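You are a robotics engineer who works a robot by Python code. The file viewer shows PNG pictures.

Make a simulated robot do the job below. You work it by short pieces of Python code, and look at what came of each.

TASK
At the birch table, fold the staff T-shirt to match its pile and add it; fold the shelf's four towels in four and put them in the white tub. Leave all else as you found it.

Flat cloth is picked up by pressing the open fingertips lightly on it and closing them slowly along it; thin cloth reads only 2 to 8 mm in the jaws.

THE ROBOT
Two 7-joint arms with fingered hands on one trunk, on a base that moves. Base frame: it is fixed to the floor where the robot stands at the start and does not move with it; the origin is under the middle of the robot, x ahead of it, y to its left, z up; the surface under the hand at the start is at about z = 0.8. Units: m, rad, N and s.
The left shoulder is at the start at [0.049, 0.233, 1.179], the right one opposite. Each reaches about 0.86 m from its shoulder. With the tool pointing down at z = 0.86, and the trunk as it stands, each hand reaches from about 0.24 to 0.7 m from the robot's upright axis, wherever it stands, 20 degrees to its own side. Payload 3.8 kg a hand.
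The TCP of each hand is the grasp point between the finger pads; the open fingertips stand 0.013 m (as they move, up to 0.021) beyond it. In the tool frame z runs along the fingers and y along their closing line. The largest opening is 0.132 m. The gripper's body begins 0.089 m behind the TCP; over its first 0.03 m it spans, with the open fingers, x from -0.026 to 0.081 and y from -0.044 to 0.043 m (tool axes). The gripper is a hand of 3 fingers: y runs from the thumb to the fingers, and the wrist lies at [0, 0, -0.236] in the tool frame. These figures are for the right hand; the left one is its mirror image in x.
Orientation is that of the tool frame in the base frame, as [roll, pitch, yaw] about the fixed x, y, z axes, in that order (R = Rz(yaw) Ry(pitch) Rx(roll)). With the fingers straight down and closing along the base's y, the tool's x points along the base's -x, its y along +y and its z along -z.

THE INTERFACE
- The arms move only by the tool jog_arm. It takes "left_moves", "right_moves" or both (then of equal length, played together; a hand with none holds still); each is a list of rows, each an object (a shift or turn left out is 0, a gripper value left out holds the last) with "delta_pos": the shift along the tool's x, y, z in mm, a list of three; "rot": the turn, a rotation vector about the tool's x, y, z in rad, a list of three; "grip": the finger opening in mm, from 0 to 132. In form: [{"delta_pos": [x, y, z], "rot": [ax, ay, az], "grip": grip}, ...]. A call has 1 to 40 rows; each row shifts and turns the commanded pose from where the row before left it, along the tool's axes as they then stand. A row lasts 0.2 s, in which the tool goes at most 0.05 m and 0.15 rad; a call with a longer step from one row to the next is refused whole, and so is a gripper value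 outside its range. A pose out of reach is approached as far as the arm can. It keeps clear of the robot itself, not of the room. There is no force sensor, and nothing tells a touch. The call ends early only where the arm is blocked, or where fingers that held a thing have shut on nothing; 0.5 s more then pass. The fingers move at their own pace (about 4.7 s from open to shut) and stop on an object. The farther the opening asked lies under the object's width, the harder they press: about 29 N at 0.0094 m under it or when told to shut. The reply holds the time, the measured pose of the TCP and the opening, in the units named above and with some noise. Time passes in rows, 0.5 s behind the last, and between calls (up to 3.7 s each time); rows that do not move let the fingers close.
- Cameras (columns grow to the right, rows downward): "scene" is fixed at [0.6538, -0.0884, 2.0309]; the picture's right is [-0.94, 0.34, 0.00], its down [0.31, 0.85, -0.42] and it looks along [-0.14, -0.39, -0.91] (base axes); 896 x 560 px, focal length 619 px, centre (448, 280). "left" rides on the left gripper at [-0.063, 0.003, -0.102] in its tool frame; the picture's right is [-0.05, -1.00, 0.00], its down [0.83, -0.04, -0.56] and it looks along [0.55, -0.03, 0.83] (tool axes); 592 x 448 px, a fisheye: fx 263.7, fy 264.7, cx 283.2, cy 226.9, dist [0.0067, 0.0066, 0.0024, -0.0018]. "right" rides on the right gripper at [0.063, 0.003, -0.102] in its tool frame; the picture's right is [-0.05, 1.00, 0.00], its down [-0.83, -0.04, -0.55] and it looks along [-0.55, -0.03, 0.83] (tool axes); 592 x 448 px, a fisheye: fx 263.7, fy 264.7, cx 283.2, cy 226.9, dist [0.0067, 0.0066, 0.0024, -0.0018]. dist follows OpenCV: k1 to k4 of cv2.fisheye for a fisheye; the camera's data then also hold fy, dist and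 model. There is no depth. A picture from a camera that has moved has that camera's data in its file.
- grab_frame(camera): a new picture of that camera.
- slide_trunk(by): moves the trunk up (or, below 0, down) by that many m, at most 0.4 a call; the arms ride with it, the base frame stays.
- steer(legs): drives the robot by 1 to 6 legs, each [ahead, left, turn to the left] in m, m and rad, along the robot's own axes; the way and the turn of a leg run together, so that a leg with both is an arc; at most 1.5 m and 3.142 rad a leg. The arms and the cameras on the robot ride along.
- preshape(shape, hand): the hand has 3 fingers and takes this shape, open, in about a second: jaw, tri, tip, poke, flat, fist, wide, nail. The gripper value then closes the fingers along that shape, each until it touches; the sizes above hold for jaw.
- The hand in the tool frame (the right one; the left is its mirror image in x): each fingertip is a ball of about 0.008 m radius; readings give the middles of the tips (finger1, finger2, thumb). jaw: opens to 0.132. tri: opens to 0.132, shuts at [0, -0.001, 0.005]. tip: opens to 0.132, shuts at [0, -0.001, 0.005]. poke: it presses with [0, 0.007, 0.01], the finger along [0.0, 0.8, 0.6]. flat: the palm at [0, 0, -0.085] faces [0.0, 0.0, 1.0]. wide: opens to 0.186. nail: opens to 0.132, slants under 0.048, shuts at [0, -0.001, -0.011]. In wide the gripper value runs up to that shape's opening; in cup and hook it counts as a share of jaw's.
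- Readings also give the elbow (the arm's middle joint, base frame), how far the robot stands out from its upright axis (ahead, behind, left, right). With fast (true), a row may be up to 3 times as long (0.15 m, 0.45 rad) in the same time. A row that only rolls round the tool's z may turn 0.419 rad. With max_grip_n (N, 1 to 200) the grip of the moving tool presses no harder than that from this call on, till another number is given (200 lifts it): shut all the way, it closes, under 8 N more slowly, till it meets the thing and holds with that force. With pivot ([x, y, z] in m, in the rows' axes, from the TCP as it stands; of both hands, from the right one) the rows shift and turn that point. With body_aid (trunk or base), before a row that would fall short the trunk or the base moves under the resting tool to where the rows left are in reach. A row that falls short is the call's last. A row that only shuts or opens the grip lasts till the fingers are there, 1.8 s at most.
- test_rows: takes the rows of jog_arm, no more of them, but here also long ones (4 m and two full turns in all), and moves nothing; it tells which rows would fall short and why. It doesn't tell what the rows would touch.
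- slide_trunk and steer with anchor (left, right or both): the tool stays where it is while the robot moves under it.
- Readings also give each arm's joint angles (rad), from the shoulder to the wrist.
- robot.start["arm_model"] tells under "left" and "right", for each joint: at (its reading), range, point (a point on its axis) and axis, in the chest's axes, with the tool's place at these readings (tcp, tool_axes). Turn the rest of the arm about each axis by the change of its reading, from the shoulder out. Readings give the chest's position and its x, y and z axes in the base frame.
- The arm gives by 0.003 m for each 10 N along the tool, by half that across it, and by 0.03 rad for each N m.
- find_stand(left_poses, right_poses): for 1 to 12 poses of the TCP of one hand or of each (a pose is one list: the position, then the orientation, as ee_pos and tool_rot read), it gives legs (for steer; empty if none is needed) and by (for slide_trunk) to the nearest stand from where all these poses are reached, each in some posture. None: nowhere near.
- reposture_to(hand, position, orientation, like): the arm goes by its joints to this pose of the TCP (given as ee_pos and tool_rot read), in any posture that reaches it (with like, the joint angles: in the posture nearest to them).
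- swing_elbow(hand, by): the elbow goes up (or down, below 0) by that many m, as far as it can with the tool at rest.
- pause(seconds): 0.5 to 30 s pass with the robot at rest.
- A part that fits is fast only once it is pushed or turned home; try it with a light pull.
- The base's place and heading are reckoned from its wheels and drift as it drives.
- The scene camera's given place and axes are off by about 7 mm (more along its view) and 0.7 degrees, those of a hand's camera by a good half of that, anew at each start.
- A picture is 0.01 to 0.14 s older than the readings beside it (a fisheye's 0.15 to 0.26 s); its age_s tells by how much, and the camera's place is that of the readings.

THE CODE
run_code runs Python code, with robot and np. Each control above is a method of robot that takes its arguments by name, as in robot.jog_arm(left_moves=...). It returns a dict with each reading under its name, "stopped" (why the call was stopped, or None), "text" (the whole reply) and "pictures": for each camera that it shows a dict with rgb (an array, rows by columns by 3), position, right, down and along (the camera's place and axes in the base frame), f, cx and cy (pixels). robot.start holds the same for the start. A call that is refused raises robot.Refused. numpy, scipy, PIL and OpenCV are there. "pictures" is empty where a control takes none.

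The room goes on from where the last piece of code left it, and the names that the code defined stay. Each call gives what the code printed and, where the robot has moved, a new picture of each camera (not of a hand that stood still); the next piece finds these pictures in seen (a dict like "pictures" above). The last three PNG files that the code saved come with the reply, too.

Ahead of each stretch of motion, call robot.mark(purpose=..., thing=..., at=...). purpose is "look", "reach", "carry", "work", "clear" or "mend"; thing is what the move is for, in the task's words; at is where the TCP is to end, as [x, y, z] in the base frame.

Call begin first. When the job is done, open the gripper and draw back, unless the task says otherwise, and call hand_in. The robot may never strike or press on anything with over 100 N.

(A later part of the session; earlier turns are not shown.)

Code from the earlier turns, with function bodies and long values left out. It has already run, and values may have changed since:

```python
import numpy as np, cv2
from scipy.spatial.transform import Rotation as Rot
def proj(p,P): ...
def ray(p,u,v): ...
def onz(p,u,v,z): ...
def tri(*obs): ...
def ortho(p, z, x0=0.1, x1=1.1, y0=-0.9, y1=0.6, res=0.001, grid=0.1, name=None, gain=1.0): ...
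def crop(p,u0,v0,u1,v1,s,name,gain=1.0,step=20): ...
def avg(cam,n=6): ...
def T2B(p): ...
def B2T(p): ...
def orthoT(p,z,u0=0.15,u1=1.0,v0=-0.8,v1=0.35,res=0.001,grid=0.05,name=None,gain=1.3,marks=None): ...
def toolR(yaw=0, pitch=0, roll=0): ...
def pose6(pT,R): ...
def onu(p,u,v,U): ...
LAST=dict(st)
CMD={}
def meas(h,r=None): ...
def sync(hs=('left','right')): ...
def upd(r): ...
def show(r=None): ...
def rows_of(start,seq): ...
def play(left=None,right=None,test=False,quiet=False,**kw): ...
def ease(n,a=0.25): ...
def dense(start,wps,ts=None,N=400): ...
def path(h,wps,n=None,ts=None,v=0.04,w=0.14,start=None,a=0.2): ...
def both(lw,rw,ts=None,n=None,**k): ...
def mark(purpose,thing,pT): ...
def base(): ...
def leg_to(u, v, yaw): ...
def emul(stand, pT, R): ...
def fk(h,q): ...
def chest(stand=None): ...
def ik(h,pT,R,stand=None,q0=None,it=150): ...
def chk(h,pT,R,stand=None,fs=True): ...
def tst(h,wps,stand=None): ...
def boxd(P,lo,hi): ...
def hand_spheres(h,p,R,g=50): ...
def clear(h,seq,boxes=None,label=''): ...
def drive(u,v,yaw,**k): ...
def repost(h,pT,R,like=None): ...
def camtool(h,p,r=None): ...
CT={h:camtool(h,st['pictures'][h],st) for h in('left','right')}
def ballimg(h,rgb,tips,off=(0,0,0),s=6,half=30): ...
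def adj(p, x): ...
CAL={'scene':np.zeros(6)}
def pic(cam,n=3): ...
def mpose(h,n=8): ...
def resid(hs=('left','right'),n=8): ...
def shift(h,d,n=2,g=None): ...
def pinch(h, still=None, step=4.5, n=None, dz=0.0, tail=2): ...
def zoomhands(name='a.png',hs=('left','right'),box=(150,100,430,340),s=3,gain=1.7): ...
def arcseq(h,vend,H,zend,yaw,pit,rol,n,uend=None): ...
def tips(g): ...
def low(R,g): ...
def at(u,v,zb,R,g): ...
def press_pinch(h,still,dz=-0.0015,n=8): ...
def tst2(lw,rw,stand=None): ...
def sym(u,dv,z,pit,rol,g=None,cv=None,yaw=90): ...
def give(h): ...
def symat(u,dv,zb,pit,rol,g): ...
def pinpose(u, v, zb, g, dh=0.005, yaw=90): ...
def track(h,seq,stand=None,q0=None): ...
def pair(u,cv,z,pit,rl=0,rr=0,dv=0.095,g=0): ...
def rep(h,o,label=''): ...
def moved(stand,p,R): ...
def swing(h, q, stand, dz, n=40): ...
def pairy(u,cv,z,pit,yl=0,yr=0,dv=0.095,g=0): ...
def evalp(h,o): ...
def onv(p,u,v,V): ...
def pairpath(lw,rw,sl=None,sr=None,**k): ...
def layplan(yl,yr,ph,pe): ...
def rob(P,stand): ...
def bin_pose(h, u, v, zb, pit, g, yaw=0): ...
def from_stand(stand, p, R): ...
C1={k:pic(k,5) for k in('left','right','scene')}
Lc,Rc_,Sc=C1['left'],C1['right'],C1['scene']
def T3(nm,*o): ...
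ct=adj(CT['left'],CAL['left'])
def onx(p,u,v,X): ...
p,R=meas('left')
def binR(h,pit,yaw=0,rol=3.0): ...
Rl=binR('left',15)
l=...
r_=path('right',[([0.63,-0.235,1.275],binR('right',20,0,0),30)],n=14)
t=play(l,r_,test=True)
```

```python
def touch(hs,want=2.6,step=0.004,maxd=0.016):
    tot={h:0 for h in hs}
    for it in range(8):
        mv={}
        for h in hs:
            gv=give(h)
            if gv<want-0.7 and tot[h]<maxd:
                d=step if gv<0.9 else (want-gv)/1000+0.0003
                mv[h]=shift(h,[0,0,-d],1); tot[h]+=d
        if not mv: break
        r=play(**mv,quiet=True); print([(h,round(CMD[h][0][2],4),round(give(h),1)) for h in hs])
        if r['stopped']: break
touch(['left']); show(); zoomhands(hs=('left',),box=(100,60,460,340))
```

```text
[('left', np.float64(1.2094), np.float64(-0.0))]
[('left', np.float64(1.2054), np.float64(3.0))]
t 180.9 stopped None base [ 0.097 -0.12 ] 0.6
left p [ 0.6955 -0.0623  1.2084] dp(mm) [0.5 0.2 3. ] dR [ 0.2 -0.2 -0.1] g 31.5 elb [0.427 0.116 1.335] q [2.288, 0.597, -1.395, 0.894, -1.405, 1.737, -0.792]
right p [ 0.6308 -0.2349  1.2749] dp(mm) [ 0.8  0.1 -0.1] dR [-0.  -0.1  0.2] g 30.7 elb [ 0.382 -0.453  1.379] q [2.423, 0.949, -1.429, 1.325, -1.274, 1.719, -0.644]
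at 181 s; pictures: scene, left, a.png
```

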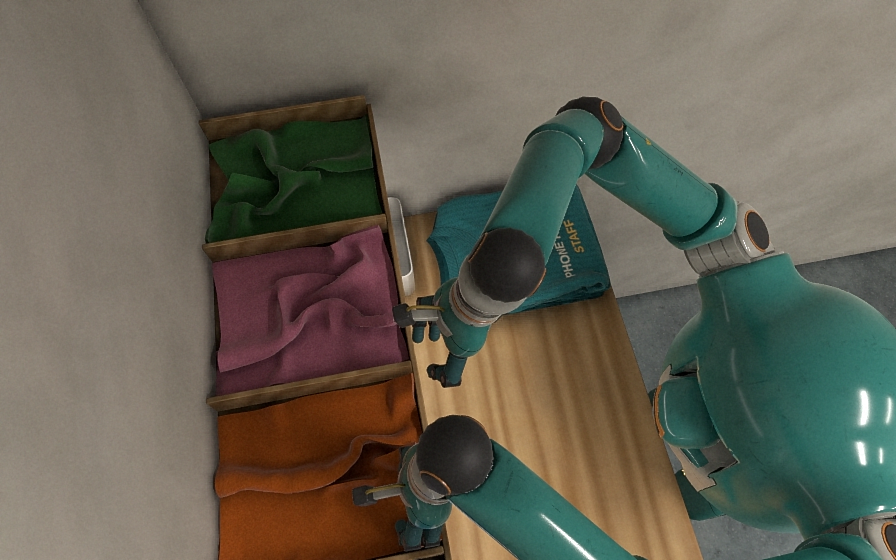

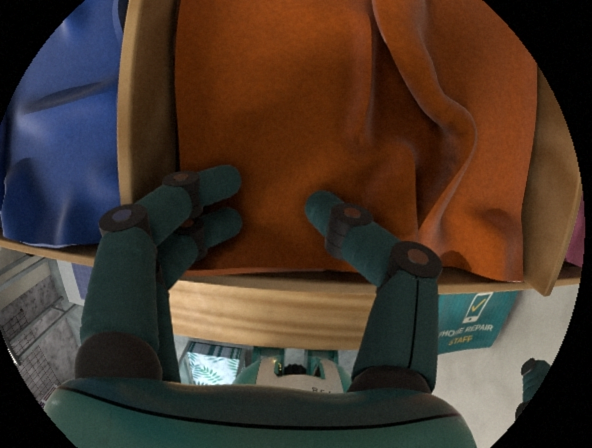

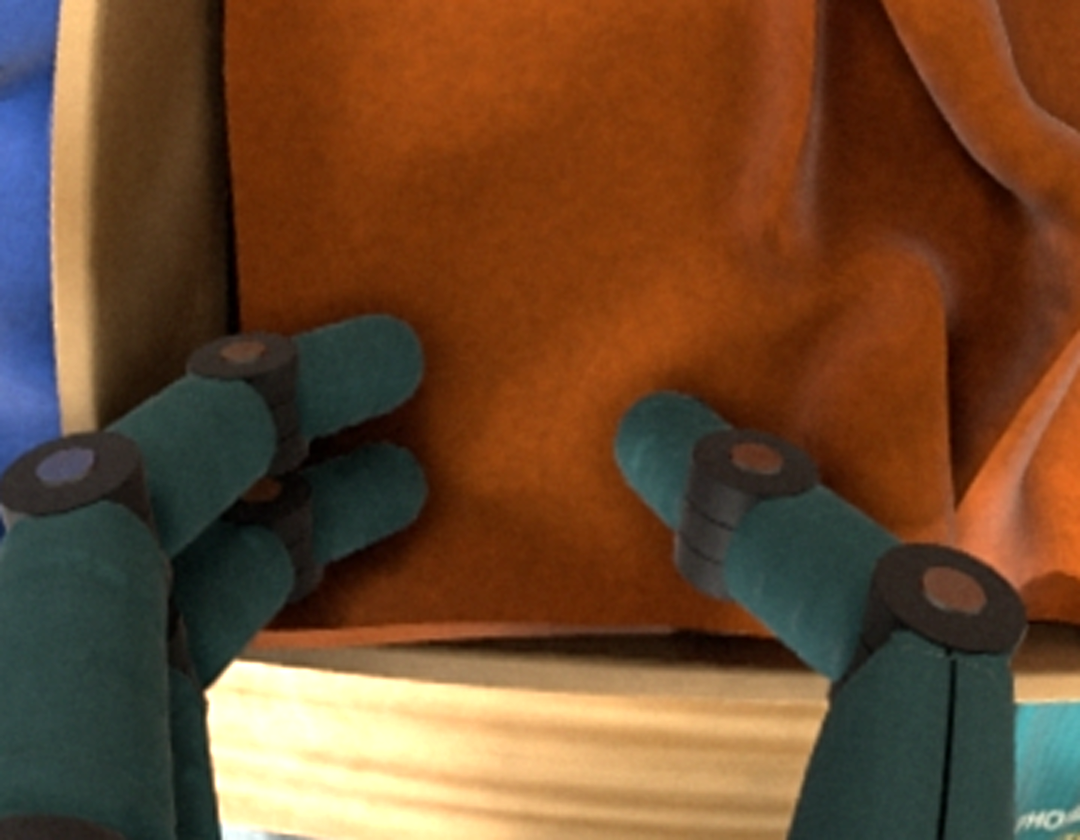

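```python
def bin_pinch(h,zb,pit,yaw=0,g0=30,n=8,maxrol=10):
    p,R,_=CMD[h]; th=p+R@tips(g0)[2]; th[2]=zb+0.008; seq=[]
    for i in range(0,n+1):
        g=g0*(1-i/n); gg=max(g,5.0)
        rol=min(maxrol,np.degrees(np.arcsin(min(0.9,(0.012*np.sin(np.radians(pit))+0.0007)/(gg/1000+0.0166)))))
        R2=binR(h,pit,yaw,rol); seq.append((th-R2@tips(gg)[2],R2,g))
    return seq+[seq[-1]]*2
mark('work','orange towel',[0.695,-0.075,1.205])
l=bin_pinch('left',1.1908,15)
play(l); print(LAST['left_fingertips']); zoomhands(hs=('left',),box=(100,60,460,340))
```

```text
t 183.6 stopped None base [ 0.097 -0.12 ] 0.6
left p [ 0.6952 -0.0735  1.2065] dp(mm) [0.2 2.1 2. ] dR [ 0.2 -0.1 -0.1] g 11.0 elb [0.425 0.077 1.335] q [2.321, 0.482, -1.447, 0.778, -1.45, 1.792, -0.841]
right p [ 0.6305 -0.2347  1.2753] dp(mm) [0.5 0.3 0.3] dR [-0.  -0.1  0.2] g 30.7 elb [ 0.382 -0.453  1.379] q [2.424, 0.949, -1.429, 1.325, -1.274, 1.719, -0.644]
[[-0.0119, 0.0098, 0.0043], [0.0118, 0.0089, 0.0028], [-0.0002, -0.0054, 0.0005]]
at 184 s; pictures: scene, left, a.png
```

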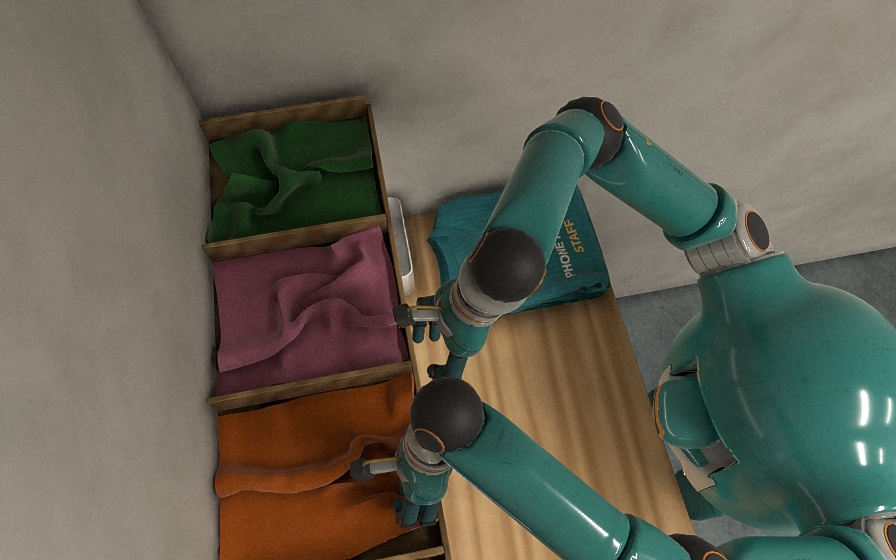

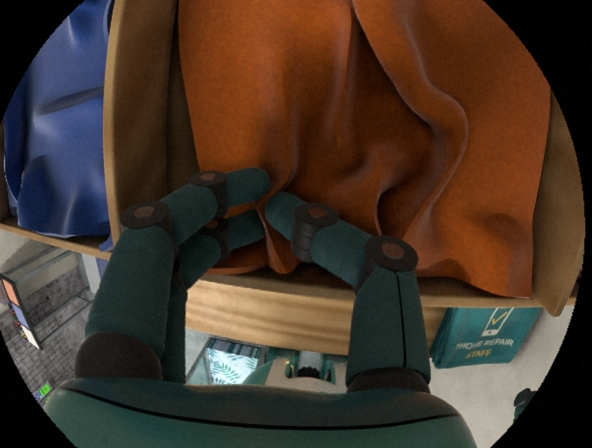

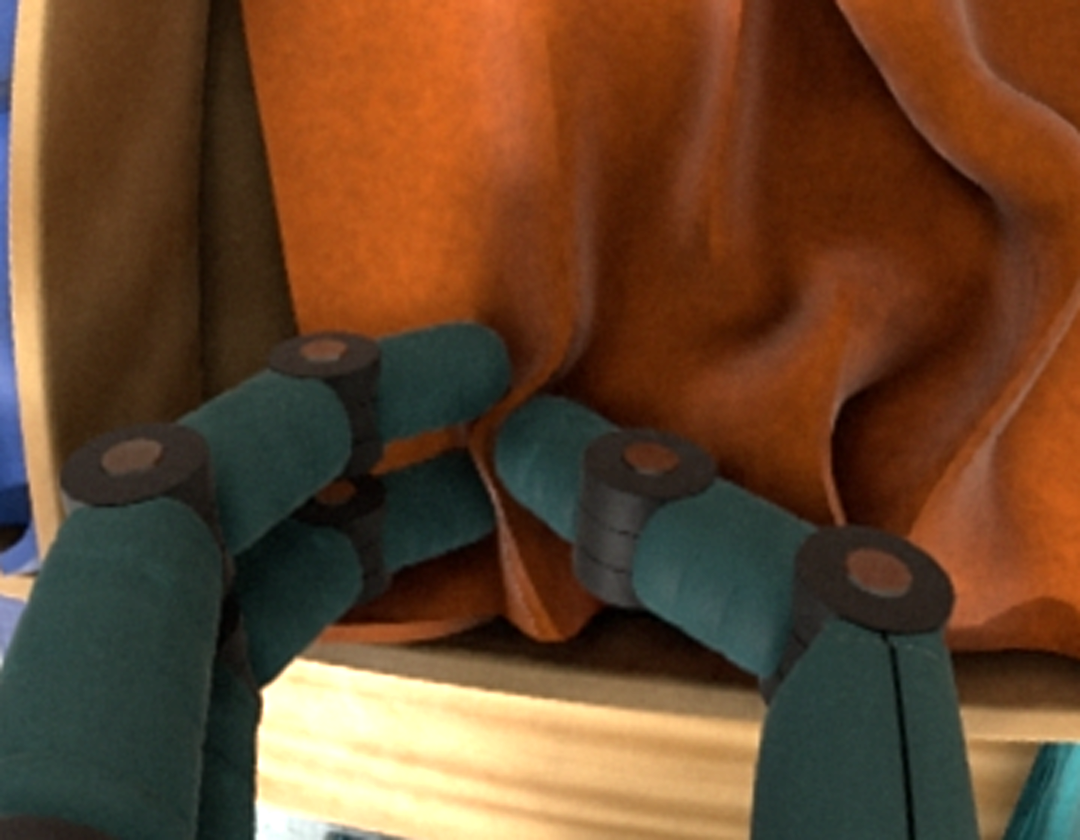

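```python
mark('reach','orange towel',[0.695,-0.18,1.206])
Rr2=binR('right',15)
l=path('left',[([0.695,-0.068,1.228],binR('left',17,0,3),0),([0.688,-0.042,1.252],binR('left',22,0,-12),0)],n=8)
r_=[CMD['right']]*2+path('right',[([0.675,-0.195,1.268],binR('right',17),30),at(0.697,-0.18,1.235,Rr2,30),at(0.697,-0.18,1.195,Rr2,30)],n=13)
t=play(l,r_,test=True)
if 'every row' in t['text']: play(l,r_); touch(['right'],step=0.003); zoomhands(hs=('right',),box=(100,60,460,340))
```

```text
test 15 rows, step 1 : every row is in reach
left fingertips at the last pose, as now bent (base frame): [[0.686, -0.147, 1.25], [0.664, -0.145, 1.242], [0.672, -0.16, 1.253]]
right fingertips at the last pose, as now bent (base frame): [[0.667, -0.317, 1.209], [0.644, -0.313, 1.203], [0.663, -0.269, 1.204]]
t 187.1 stopped None base [ 0.097 -0.12 ] 0.6
left p [ 0.6886 -0.042   1.2518] dp(mm) [ 0.6 -0.  -0.2] dR [-0.1  0.4 -0.1] g 9.4 elb [0.412 0.197 1.339] q [2.251, 0.85, -1.267, 1.155, -1.349, 1.578, -0.67]
right p [ 0.698  -0.1795  1.2098] dp(mm) [1.  0.5 0.4] dR [ 0.1 -0.3 -0.1] g 30.7 elb [ 0.426 -0.36   1.343] q [2.321, 0.63, -1.48, 0.915, -1.333, 1.698, -0.787]
[('right', np.float64(1.2064), np.float64(1.6))]
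[('right', np.float64(1.2051), np.float64(2.5))]
at 188 s; pictures: scene, right, left, a.png
```

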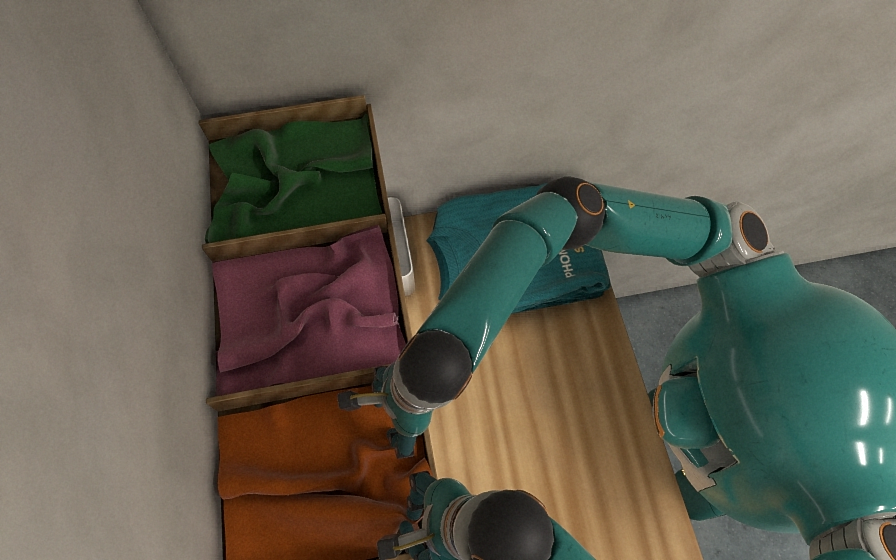

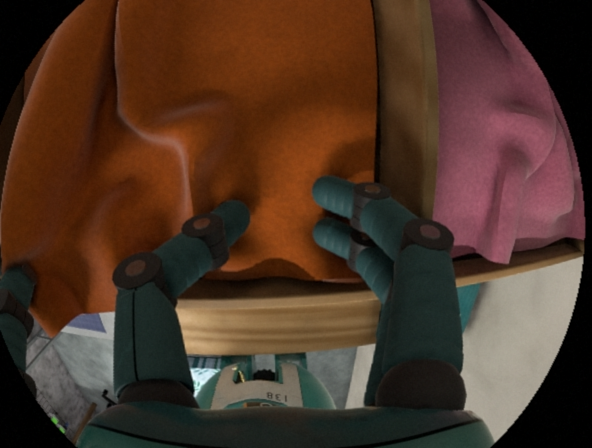

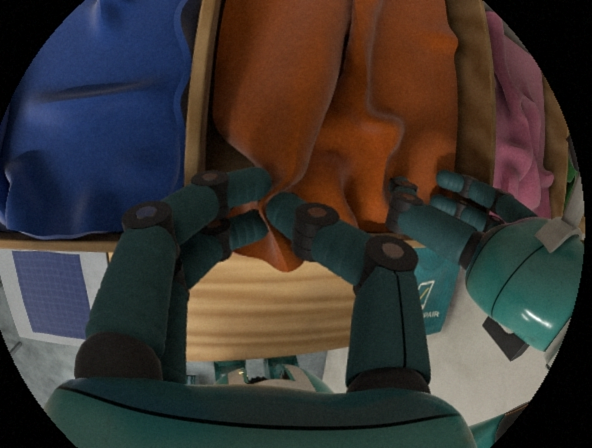

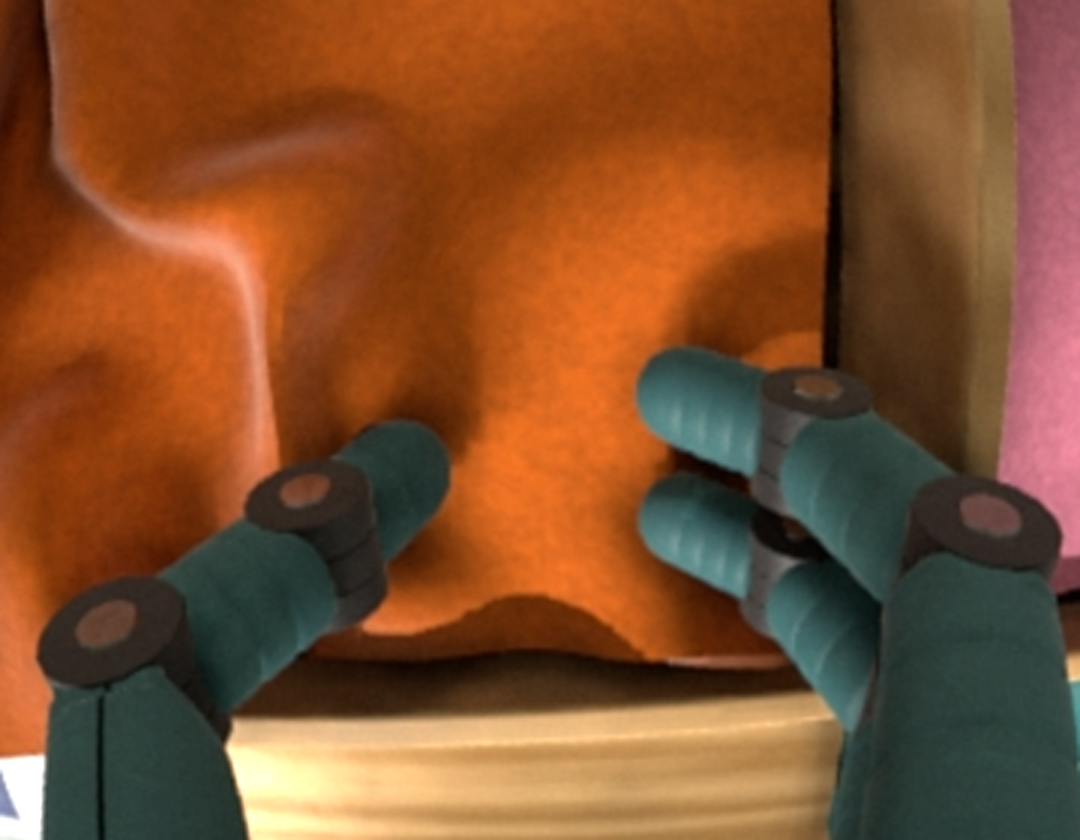

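```python
mark('work','orange towel',[0.697,-0.168,1.205])
play(right=bin_pinch('right',1.1905,15)); print(LAST['right_fingertips'])
def tw(u,cv,z,pit,dv,rol=10,g=0):
    return ([u,cv+dv,z],toolR(0,pit,-rol),g),([u,cv-dv,z],toolR(180,pit,rol),g)
W=[tw(0.68,-0.112,1.265,22,0.066,8),tw(0.58,-0.118,1.30,18,0.072,14),tw(0.47,-0.12,1.27,5,0.075,16),tw(0.43,-0.12,1.13,-18,0.075,12)]
l,r_=pairpath([w[0] for w in W],[w[1] for w in W],v=0.03)
rep('left',track('left',l)); t=play(l,r_,test=True)
if 'every row' in t['text'] and LAST['right_grip_width']>0.004:
    mark('carry','orange towel',l[-1][0]); play(l,r_)
```

```text
t 191.1 stopped None base [ 0.097 -0.12 ] 0.6
left p [ 0.6884 -0.0422  1.2517] dp(mm) [ 0.4 -0.2 -0.3] dR [-0.1  0.4 -0.1] g 9.4 elb [0.412 0.197 1.339] q [2.251, 0.85, -1.267, 1.155, -1.349, 1.578, -0.67]
right p [ 0.697  -0.167   1.2055] dp(mm) [ 0.  -0.1  1.3] dR [ 0.1 -0.  -0. ] g 5.5 elb [ 0.426 -0.32   1.341] q [2.346, 0.51, -1.527, 0.801, -1.375, 1.763, -0.831]
[[0.0123, 0.0066, 0.0023], [-0.0127, 0.0071, 0.0043], [-0.0005, -0.0048, 0.0001]]
    left maxerr 0.0002 elb vmin 0.184 zmin 1.29 end elb [0.4  0.28 1.29] wr vmin -0.013 margins [0.62 1.22 1.28 0.63 1.5  0.28 2.33]
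test 22 rows, step 1 : every row is in reach
left fingertips at the last pose, as now bent (base frame): [[0.429, -0.11, 1.121], [0.407, -0.104, 1.129], [0.416, -0.121, 1.131]]
right fingertips at the last pose, as now bent (base frame): [[0.402, -0.27, 1.122], [0.379, -0.268, 1.128], [0.393, -0.259, 1.131]]
t 196.0 stopped None base [ 0.097 -0.12 ] 0.6
left p [ 0.4303 -0.0446  1.1294] dp(mm) [ 0.3  0.4 -0.6] dR [-0.1  0.1  0.2] g 9.2 elb [0.4   0.277 1.29 ] q [2.028, 1.072, -1.197, 1.88, -0.796, 1.609, -0.265]
right p [ 0.4305 -0.1948  1.1302] dp(mm) [0.5 0.2 0.2] dR [-0.1 -0.1  0.2] g 4.3 elb [ 0.393 -0.516  1.312] q [2.128, 1.112, -1.332, 1.892, -0.747, 1.55, -0.316]
at 196 s; pictures: scene, right, left
```

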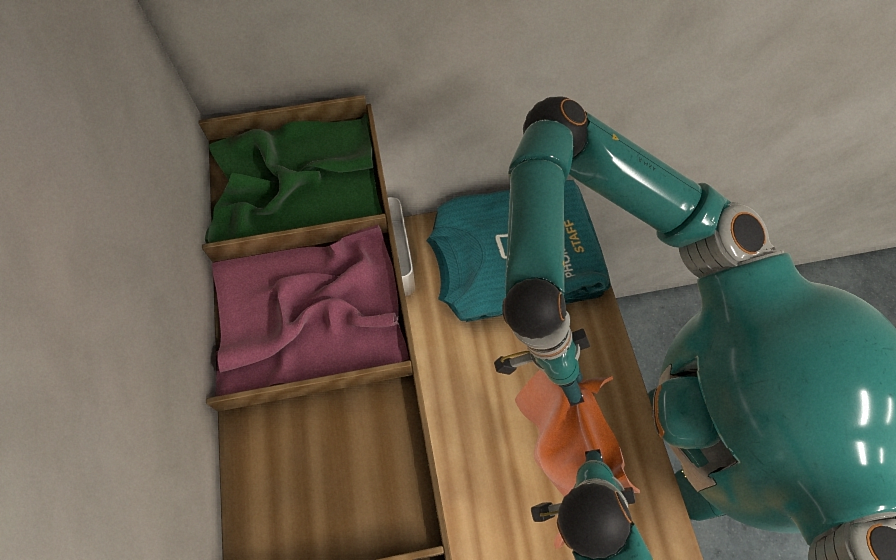

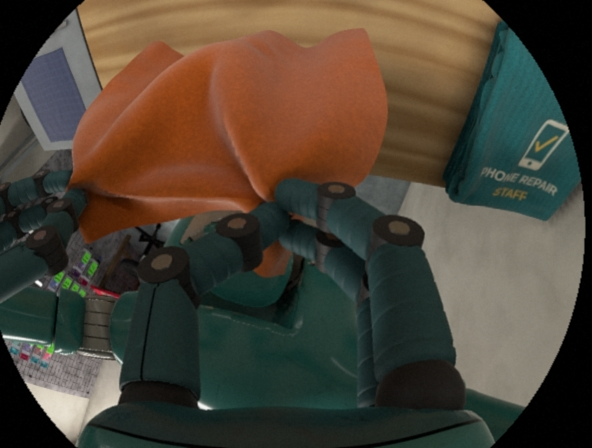

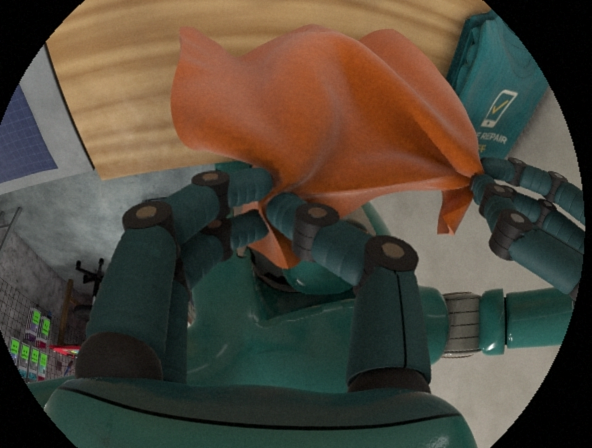

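```python
C={k:pic(k,4) for k in('left','right','scene')}
Lc,Rc_,Sc=C['left'],C['right'],C['scene']
crop(Lc,140,0,520,280,3,'a.png',1.5,10); crop(Rc_,40,0,420,290,3,'b.png',1.5,10); crop(Sc,490,340,660,560,5,'c.png',1.4,10)
T3('low L',(Lc,182,26),(Rc_,158,42)); T3('low R',(Rc_,364,29),(Sc,515,399)); T3('low mid',(Lc,312,26),(Rc_,270,31))
```

```text
low L [0.4783 0.0187 0.8892] [0.0016 0.0016]
low R [ 0.4723 -0.247   0.819 ] [0.0024 0.0024]
low mid [ 0.4717 -0.133   0.8781] [0.0009 0.0009]
at 204 s; pictures: a.png, b.png, c.png
```

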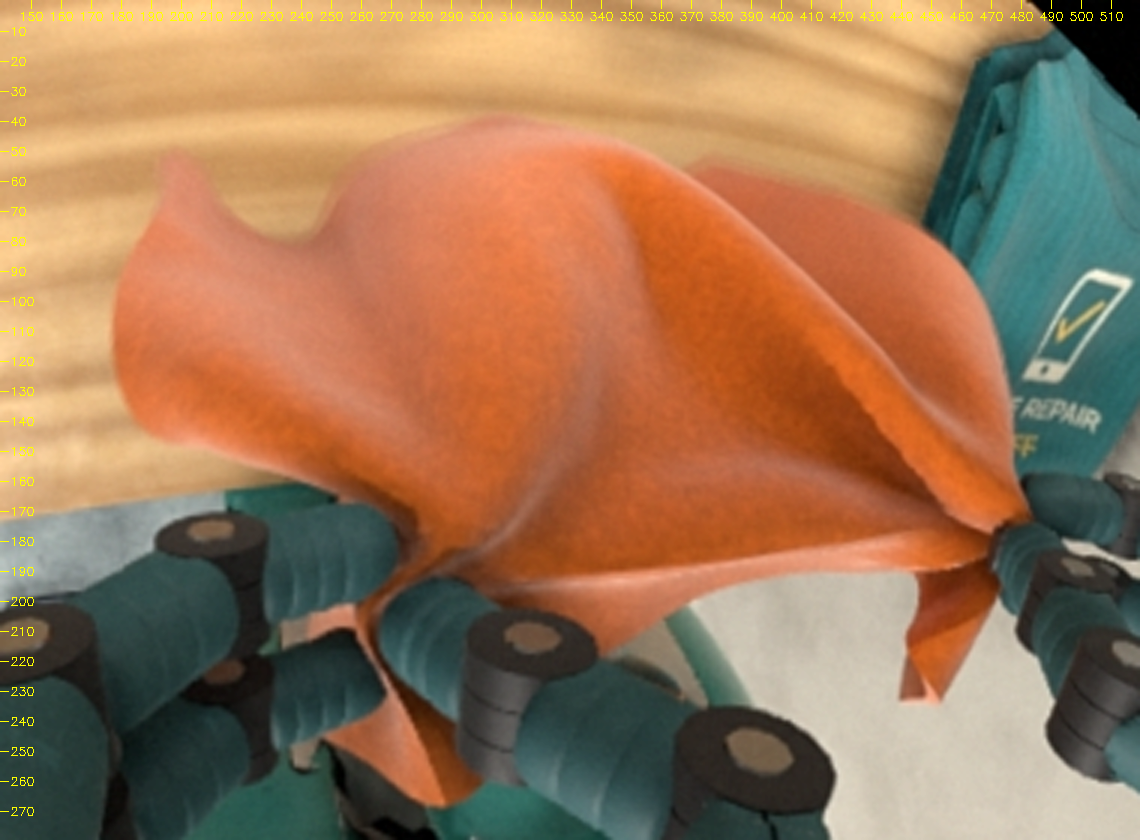

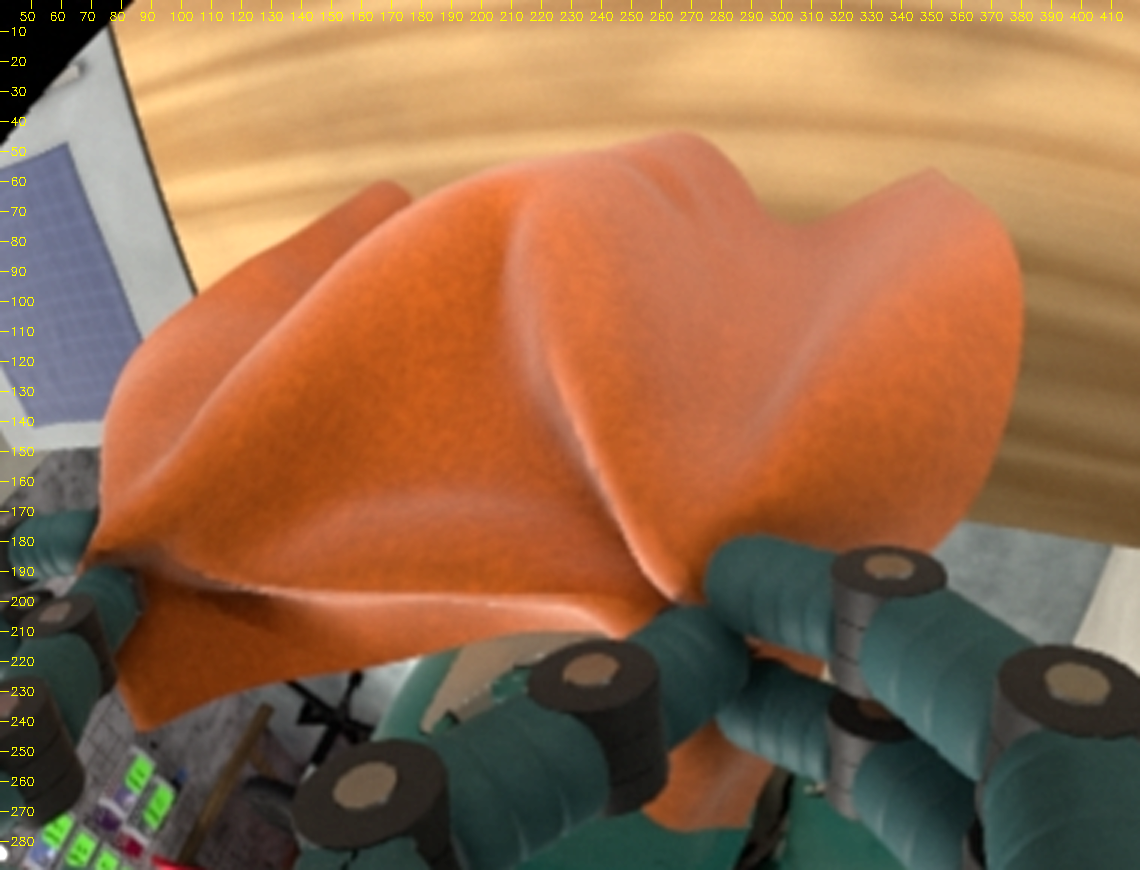

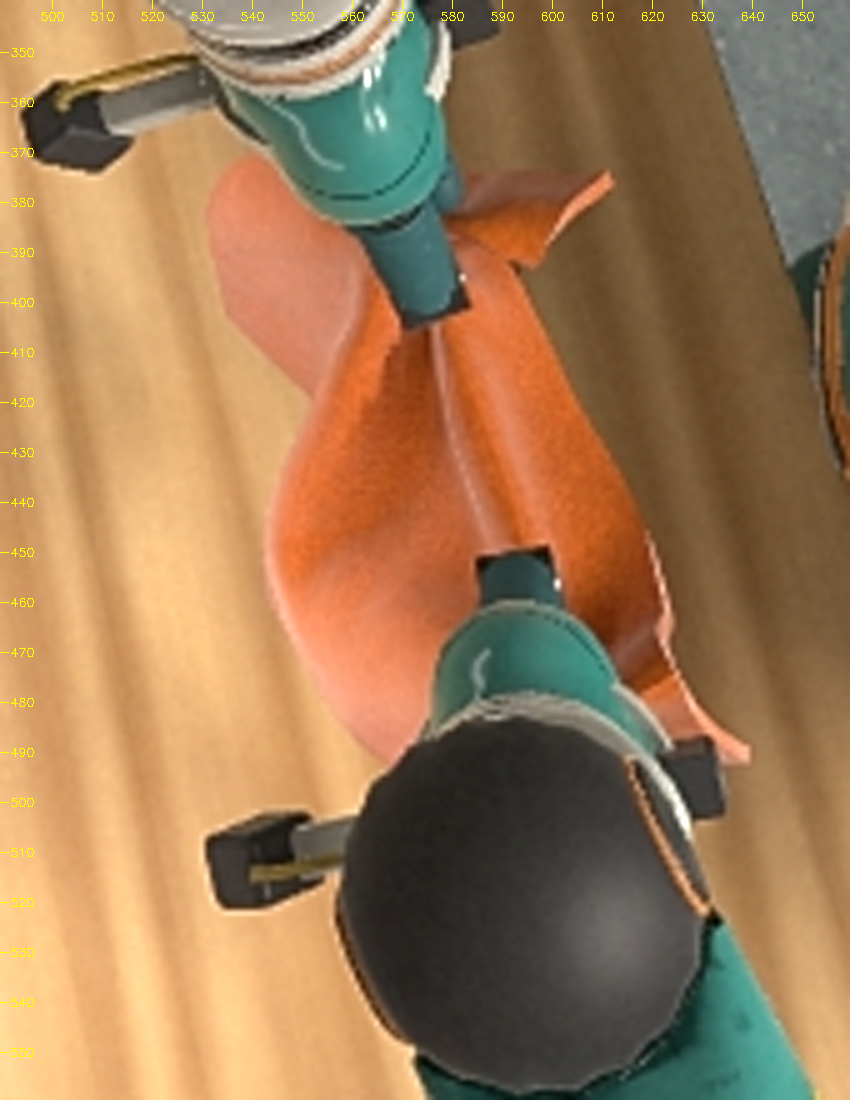

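```python
mark('carry','orange towel',[0.29,-0.045,0.82])
r=drive(0.0,-0.12,0,anchor='both')
W=[tw(0.54,-0.12,1.105,8,0.076,8),tw(0.55,-0.12,1.06,8,0.076,6),tw(0.49,-0.12,0.99,0,0.076,4),tw(0.39,-0.12,0.895,-8,0.076,2),tw(0.30,-0.12,0.832,-4,0.076,0)]
l,r_=pairpath([w[0] for w in W],[w[1] for w in W],v=0.025)
clear('left',l); rep('left',track('left',l)); t=play(l,r_,test=True)
if 'every row' in t['text']:
    play(l,r_)
    C={k:pic(k,3) for k in('scene',)}
    orthoT(C['scene'],0.805,0.2,0.66,-0.38,0.1,res=0.0005,name='a.png',gain=1.3)
```

```text
t 206.5 stopped None base [ 0.001 -0.119] -0.3
left p [ 0.4341 -0.0449  1.13  ] dp(mm) [0. 0. 0.] dR [0. 0. 0.] g 9.2 elb [0.334 0.235 1.281] q [2.019, 0.932, -1.253, 1.475, -0.885, 1.752, -0.499]
right p [ 0.434  -0.195   1.1297] dp(mm) [0. 0. 0.] dR [0. 0. 0.] g 4.3 elb [ 0.326 -0.475  1.299] q [2.098, 0.942, -1.379, 1.471, -0.822, 1.695, -0.55]
 left 26 rows; clearance {'shelf': (0.034, 8, 4)} zmin 0.863 vmin -0.097
    left maxerr 0.0001 elb vmin 0.221 zmin 1.17 end elb [0.35 0.24 1.17] wr vmin -0.044 margins [0.91 1.23 0.93 0.27 1.14 0.26 2.42]
test 26 rows, step 1 : every row is in reach
left fingertips at the last pose, as now bent (base frame): [[0.301, -0.086, 0.828], [0.277, -0.082, 0.829], [0.287, -0.099, 0.832]]
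right fingertips at the last pose, as now bent (base frame): [[0.274, -0.25, 0.828], [0.25, -0.247, 0.829], [0.264, -0.238, 0.831]]
t 212.9 stopped None base [ 0.001 -0.119] -0.3
left p [ 0.2991 -0.0444  0.8319] dp(mm) [-0.9 -0.4 -0.1] dR [-0.2  0.3 -0.1] g 9.0 elb [0.353 0.237 1.164] q [1.679, 0.831, -1.625, 2.238, -1.723, 1.243, 0.204]
right p [ 0.2998 -0.1956  0.8322] dp(mm) [-0.2  0.4  0.2] dR [ 0.2  0.1 -0.2] g 4.2 elb [ 0.355 -0.465  1.195] q [1.801, 0.808, -1.749, 2.232, -1.691, 1.129, 0.225]
at 213 s; pictures: scene, right, left, a.png
```

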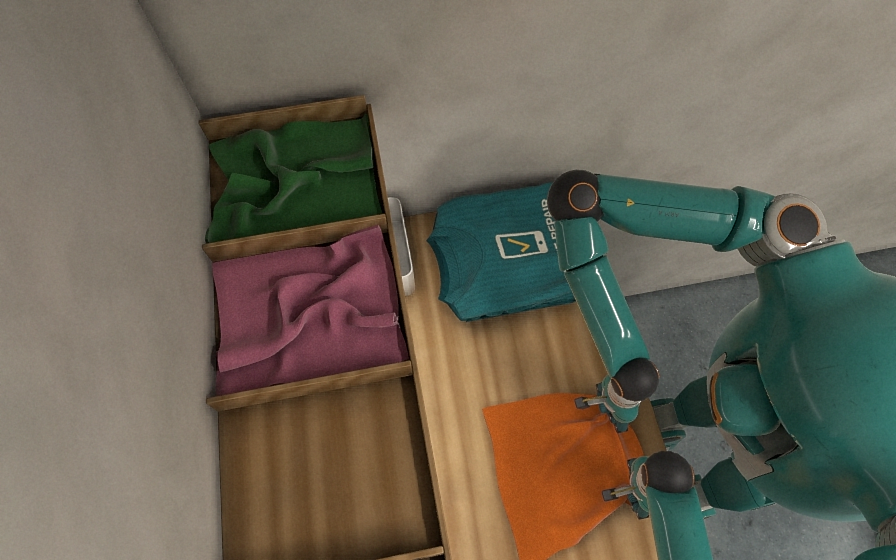

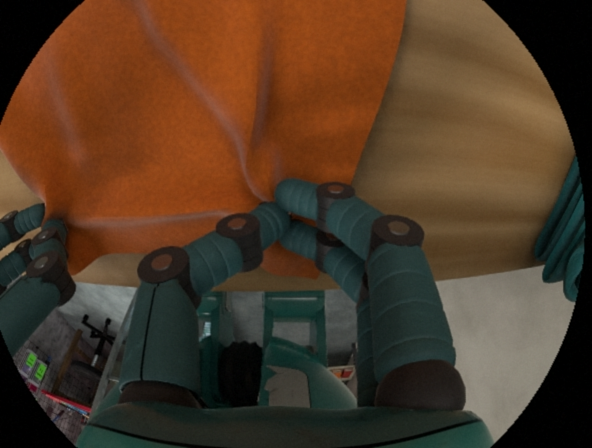

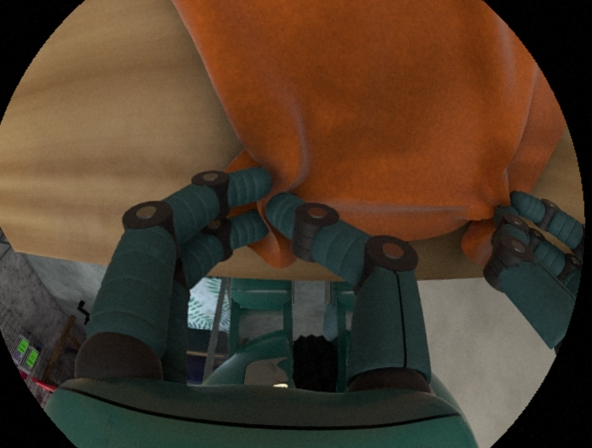

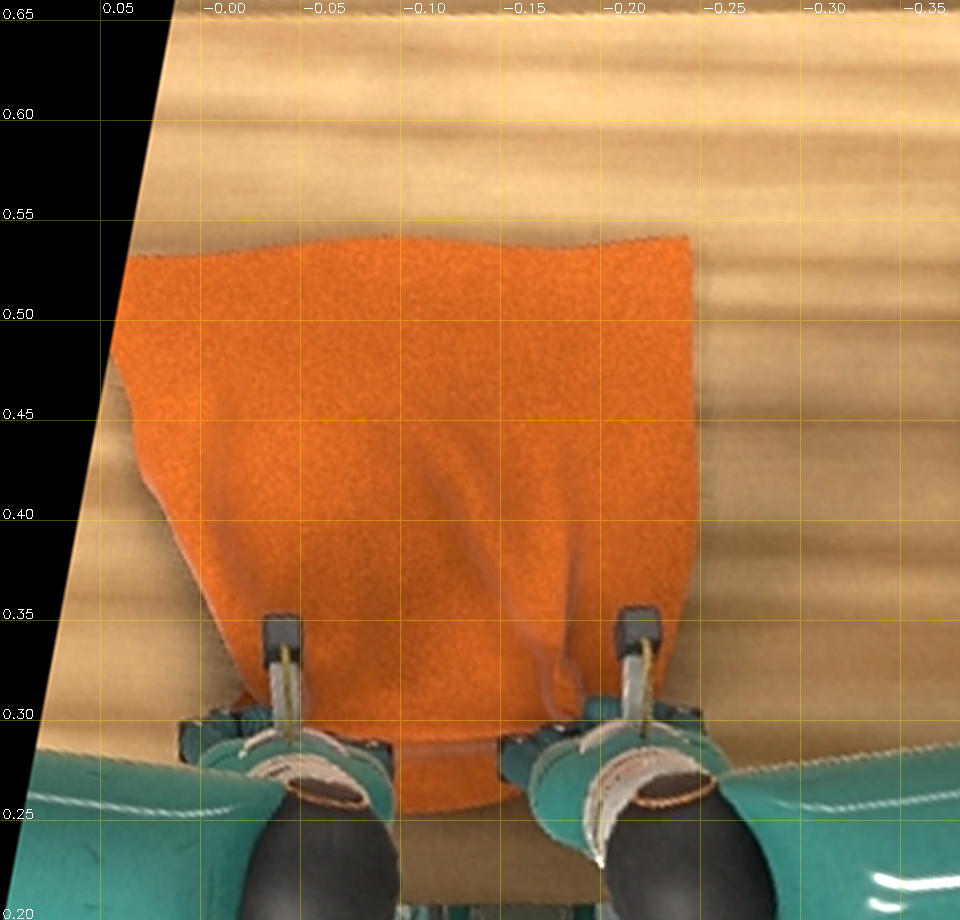

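```python
def outer(h,u,v,zb,g,dh=0.003,pit=0):
    # closing along v; the two (outer) fingers at (u,v), undersides at zb, the thumb dh higher
    s=1 if h=='left' else -1; t=tips(g); span=t[0,1]-t[2,1]
    R=toolR(0 if h=='left' else 180,pit,-s*np.degrees(np.arcsin((dh-0.0007)/span)))
    return (np.array([u,v,zb+0.008])-R@np.array([0,t[0,1],t[0,2]]),R,g)
cv_=-0.12
def unpleat(cv,u,dv0,dv1,zb=0.8045):
    W=[tw(u,cv,0.824,-2,dv0+0.004,0),tw(u,cv,0.8195,0,dv0,0)]
    l,r_=pairpath([w[0] for w in W],[w[1] for w in W],n=5)
    for i,g in enumerate([10,15,20,25,30,35,40,45,45,45]):
        dv=dv0+0.01+(dv1-dv0-0.01)*(i+1)/10; dh=np.interp(g,[10,45],[0.002,0.006])
        l.append(outer('left',u,cv+dv,zb,g,dh)); r_.append(outer('right',u,cv-dv,zb,g,dh))
    return l,r_
l,r_=unpleat(cv_,0.30,0.062,0.122)
t=play(l,r_,test=True)
if 'every row' in t['text']:
    mark('work','orange towel',l[-1][0]); play(l,r_); zoomhands(box=(60,30,540,340),s=2,gain=1.4)
```

```text
test 15 rows, step 1 : every row is in reach
left fingertips at the last pose, as now bent (base frame): [[0.304, -0.071, 0.815], [0.28, -0.067, 0.815], [0.29, -0.083, 0.82]]
right fingertips at the last pose, as now bent (base frame): [[0.272, -0.266, 0.816], [0.248, -0.261, 0.815], [0.262, -0.253, 0.819]]
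t 216.6 stopped None base [ 0.001 -0.119] -0.3
left p [ 0.2995 -0.0289  0.8206] dp(mm) [-0.5 -0.6  0.8] dR [-0.1 -0.2 -0.2] g 44.8 elb [0.338 0.27  1.159] q [1.632, 0.932, -1.663, 2.34, -1.908, 1.162, 0.244]
right p [ 0.2991 -0.2116  0.8201] dp(mm) [-0.9  0.1  0.3] dR [-0.  -0.2 -0.1] g 38.6 elb [ 0.343 -0.495  1.189] q [1.761, 0.902, -1.801, 2.334, -1.895, 1.052, 0.293]
at 217 s; pictures: scene, right, left, a.png
```

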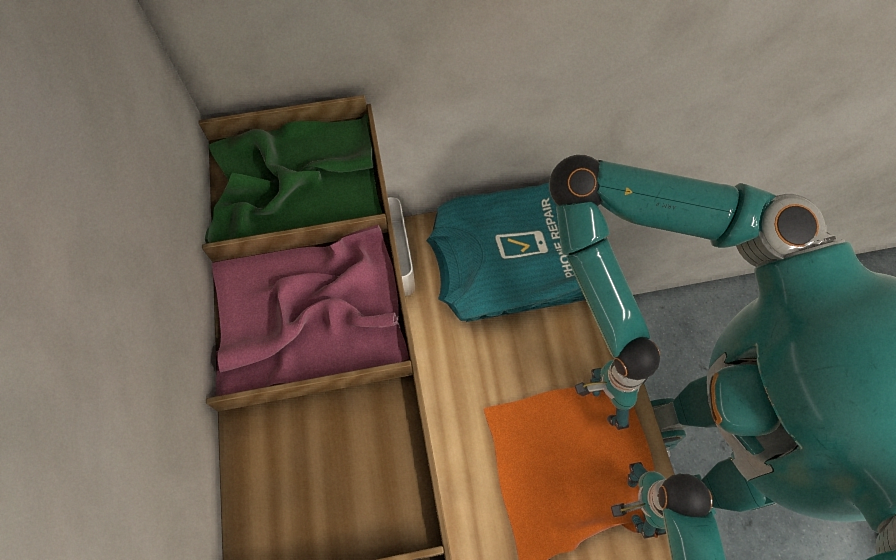

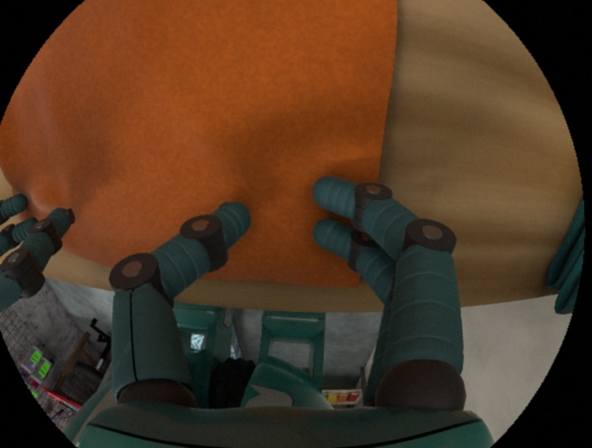

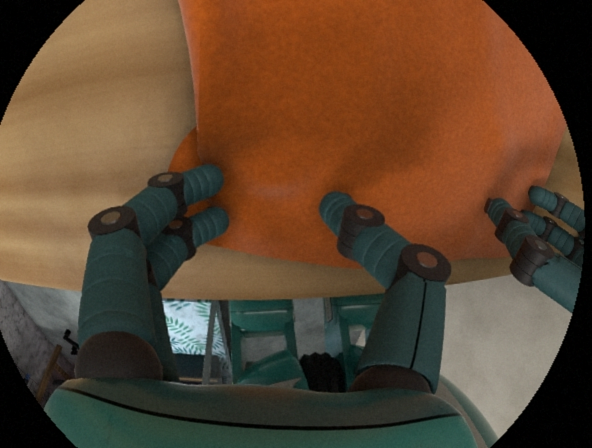

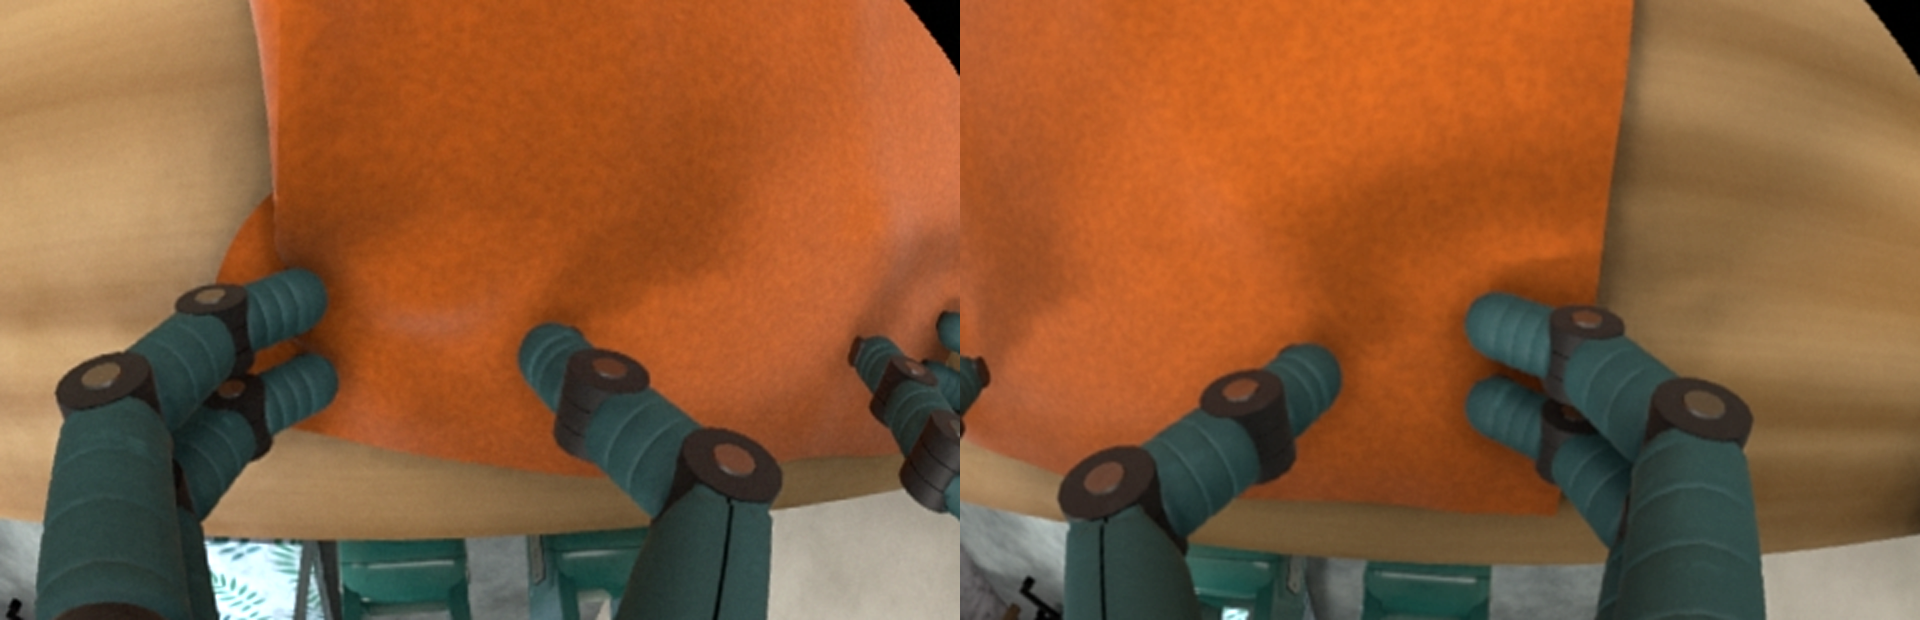

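```python
mark('clear','orange towel',[0.33,0.02,0.90])
l=path('left',[([0.30,-0.025,0.85],toolR(0,0,-4),45),([0.35,0.03,0.92],toolR(0,10,-4),40)],n=9)
r_=path('right',[([0.30,-0.215,0.85],toolR(180,0,4),45),([0.35,-0.27,0.92],toolR(180,10,4),40)],n=9)
play(l,r_)
C={k:pic(k,3) for k in('left','right','scene')}
orthoT(C['scene'],0.805,0.2,0.66,-0.38,0.1,res=0.0005,name='a.png',gain=1.3)
orthoT(C['left'],0.805,0.2,0.6,-0.3,0.15,res=0.0005,name='b.png',gain=1.4)
```

```text
t 219.1 stopped None base [ 0.001 -0.119] -0.3
left p [0.3492 0.0295 0.92  ] dp(mm) [-0.8 -0.5  0. ] dR [ 0.2 -0.   0.3] g 41.0 elb [0.285 0.332 1.235] q [1.805, 1.239, -1.559, 2.457, -1.763, 1.23, 0.091]
right p [ 0.3493 -0.2696  0.9201] dp(mm) [-0.7  0.4  0.1] dR [0.  0.  0.2] g 40.1 elb [ 0.284 -0.563  1.263] q [1.951, 1.227, -1.726, 2.452, -1.752, 1.127, 0.101]
at 219 s; pictures: scene, right, left, a.png, b.png
```

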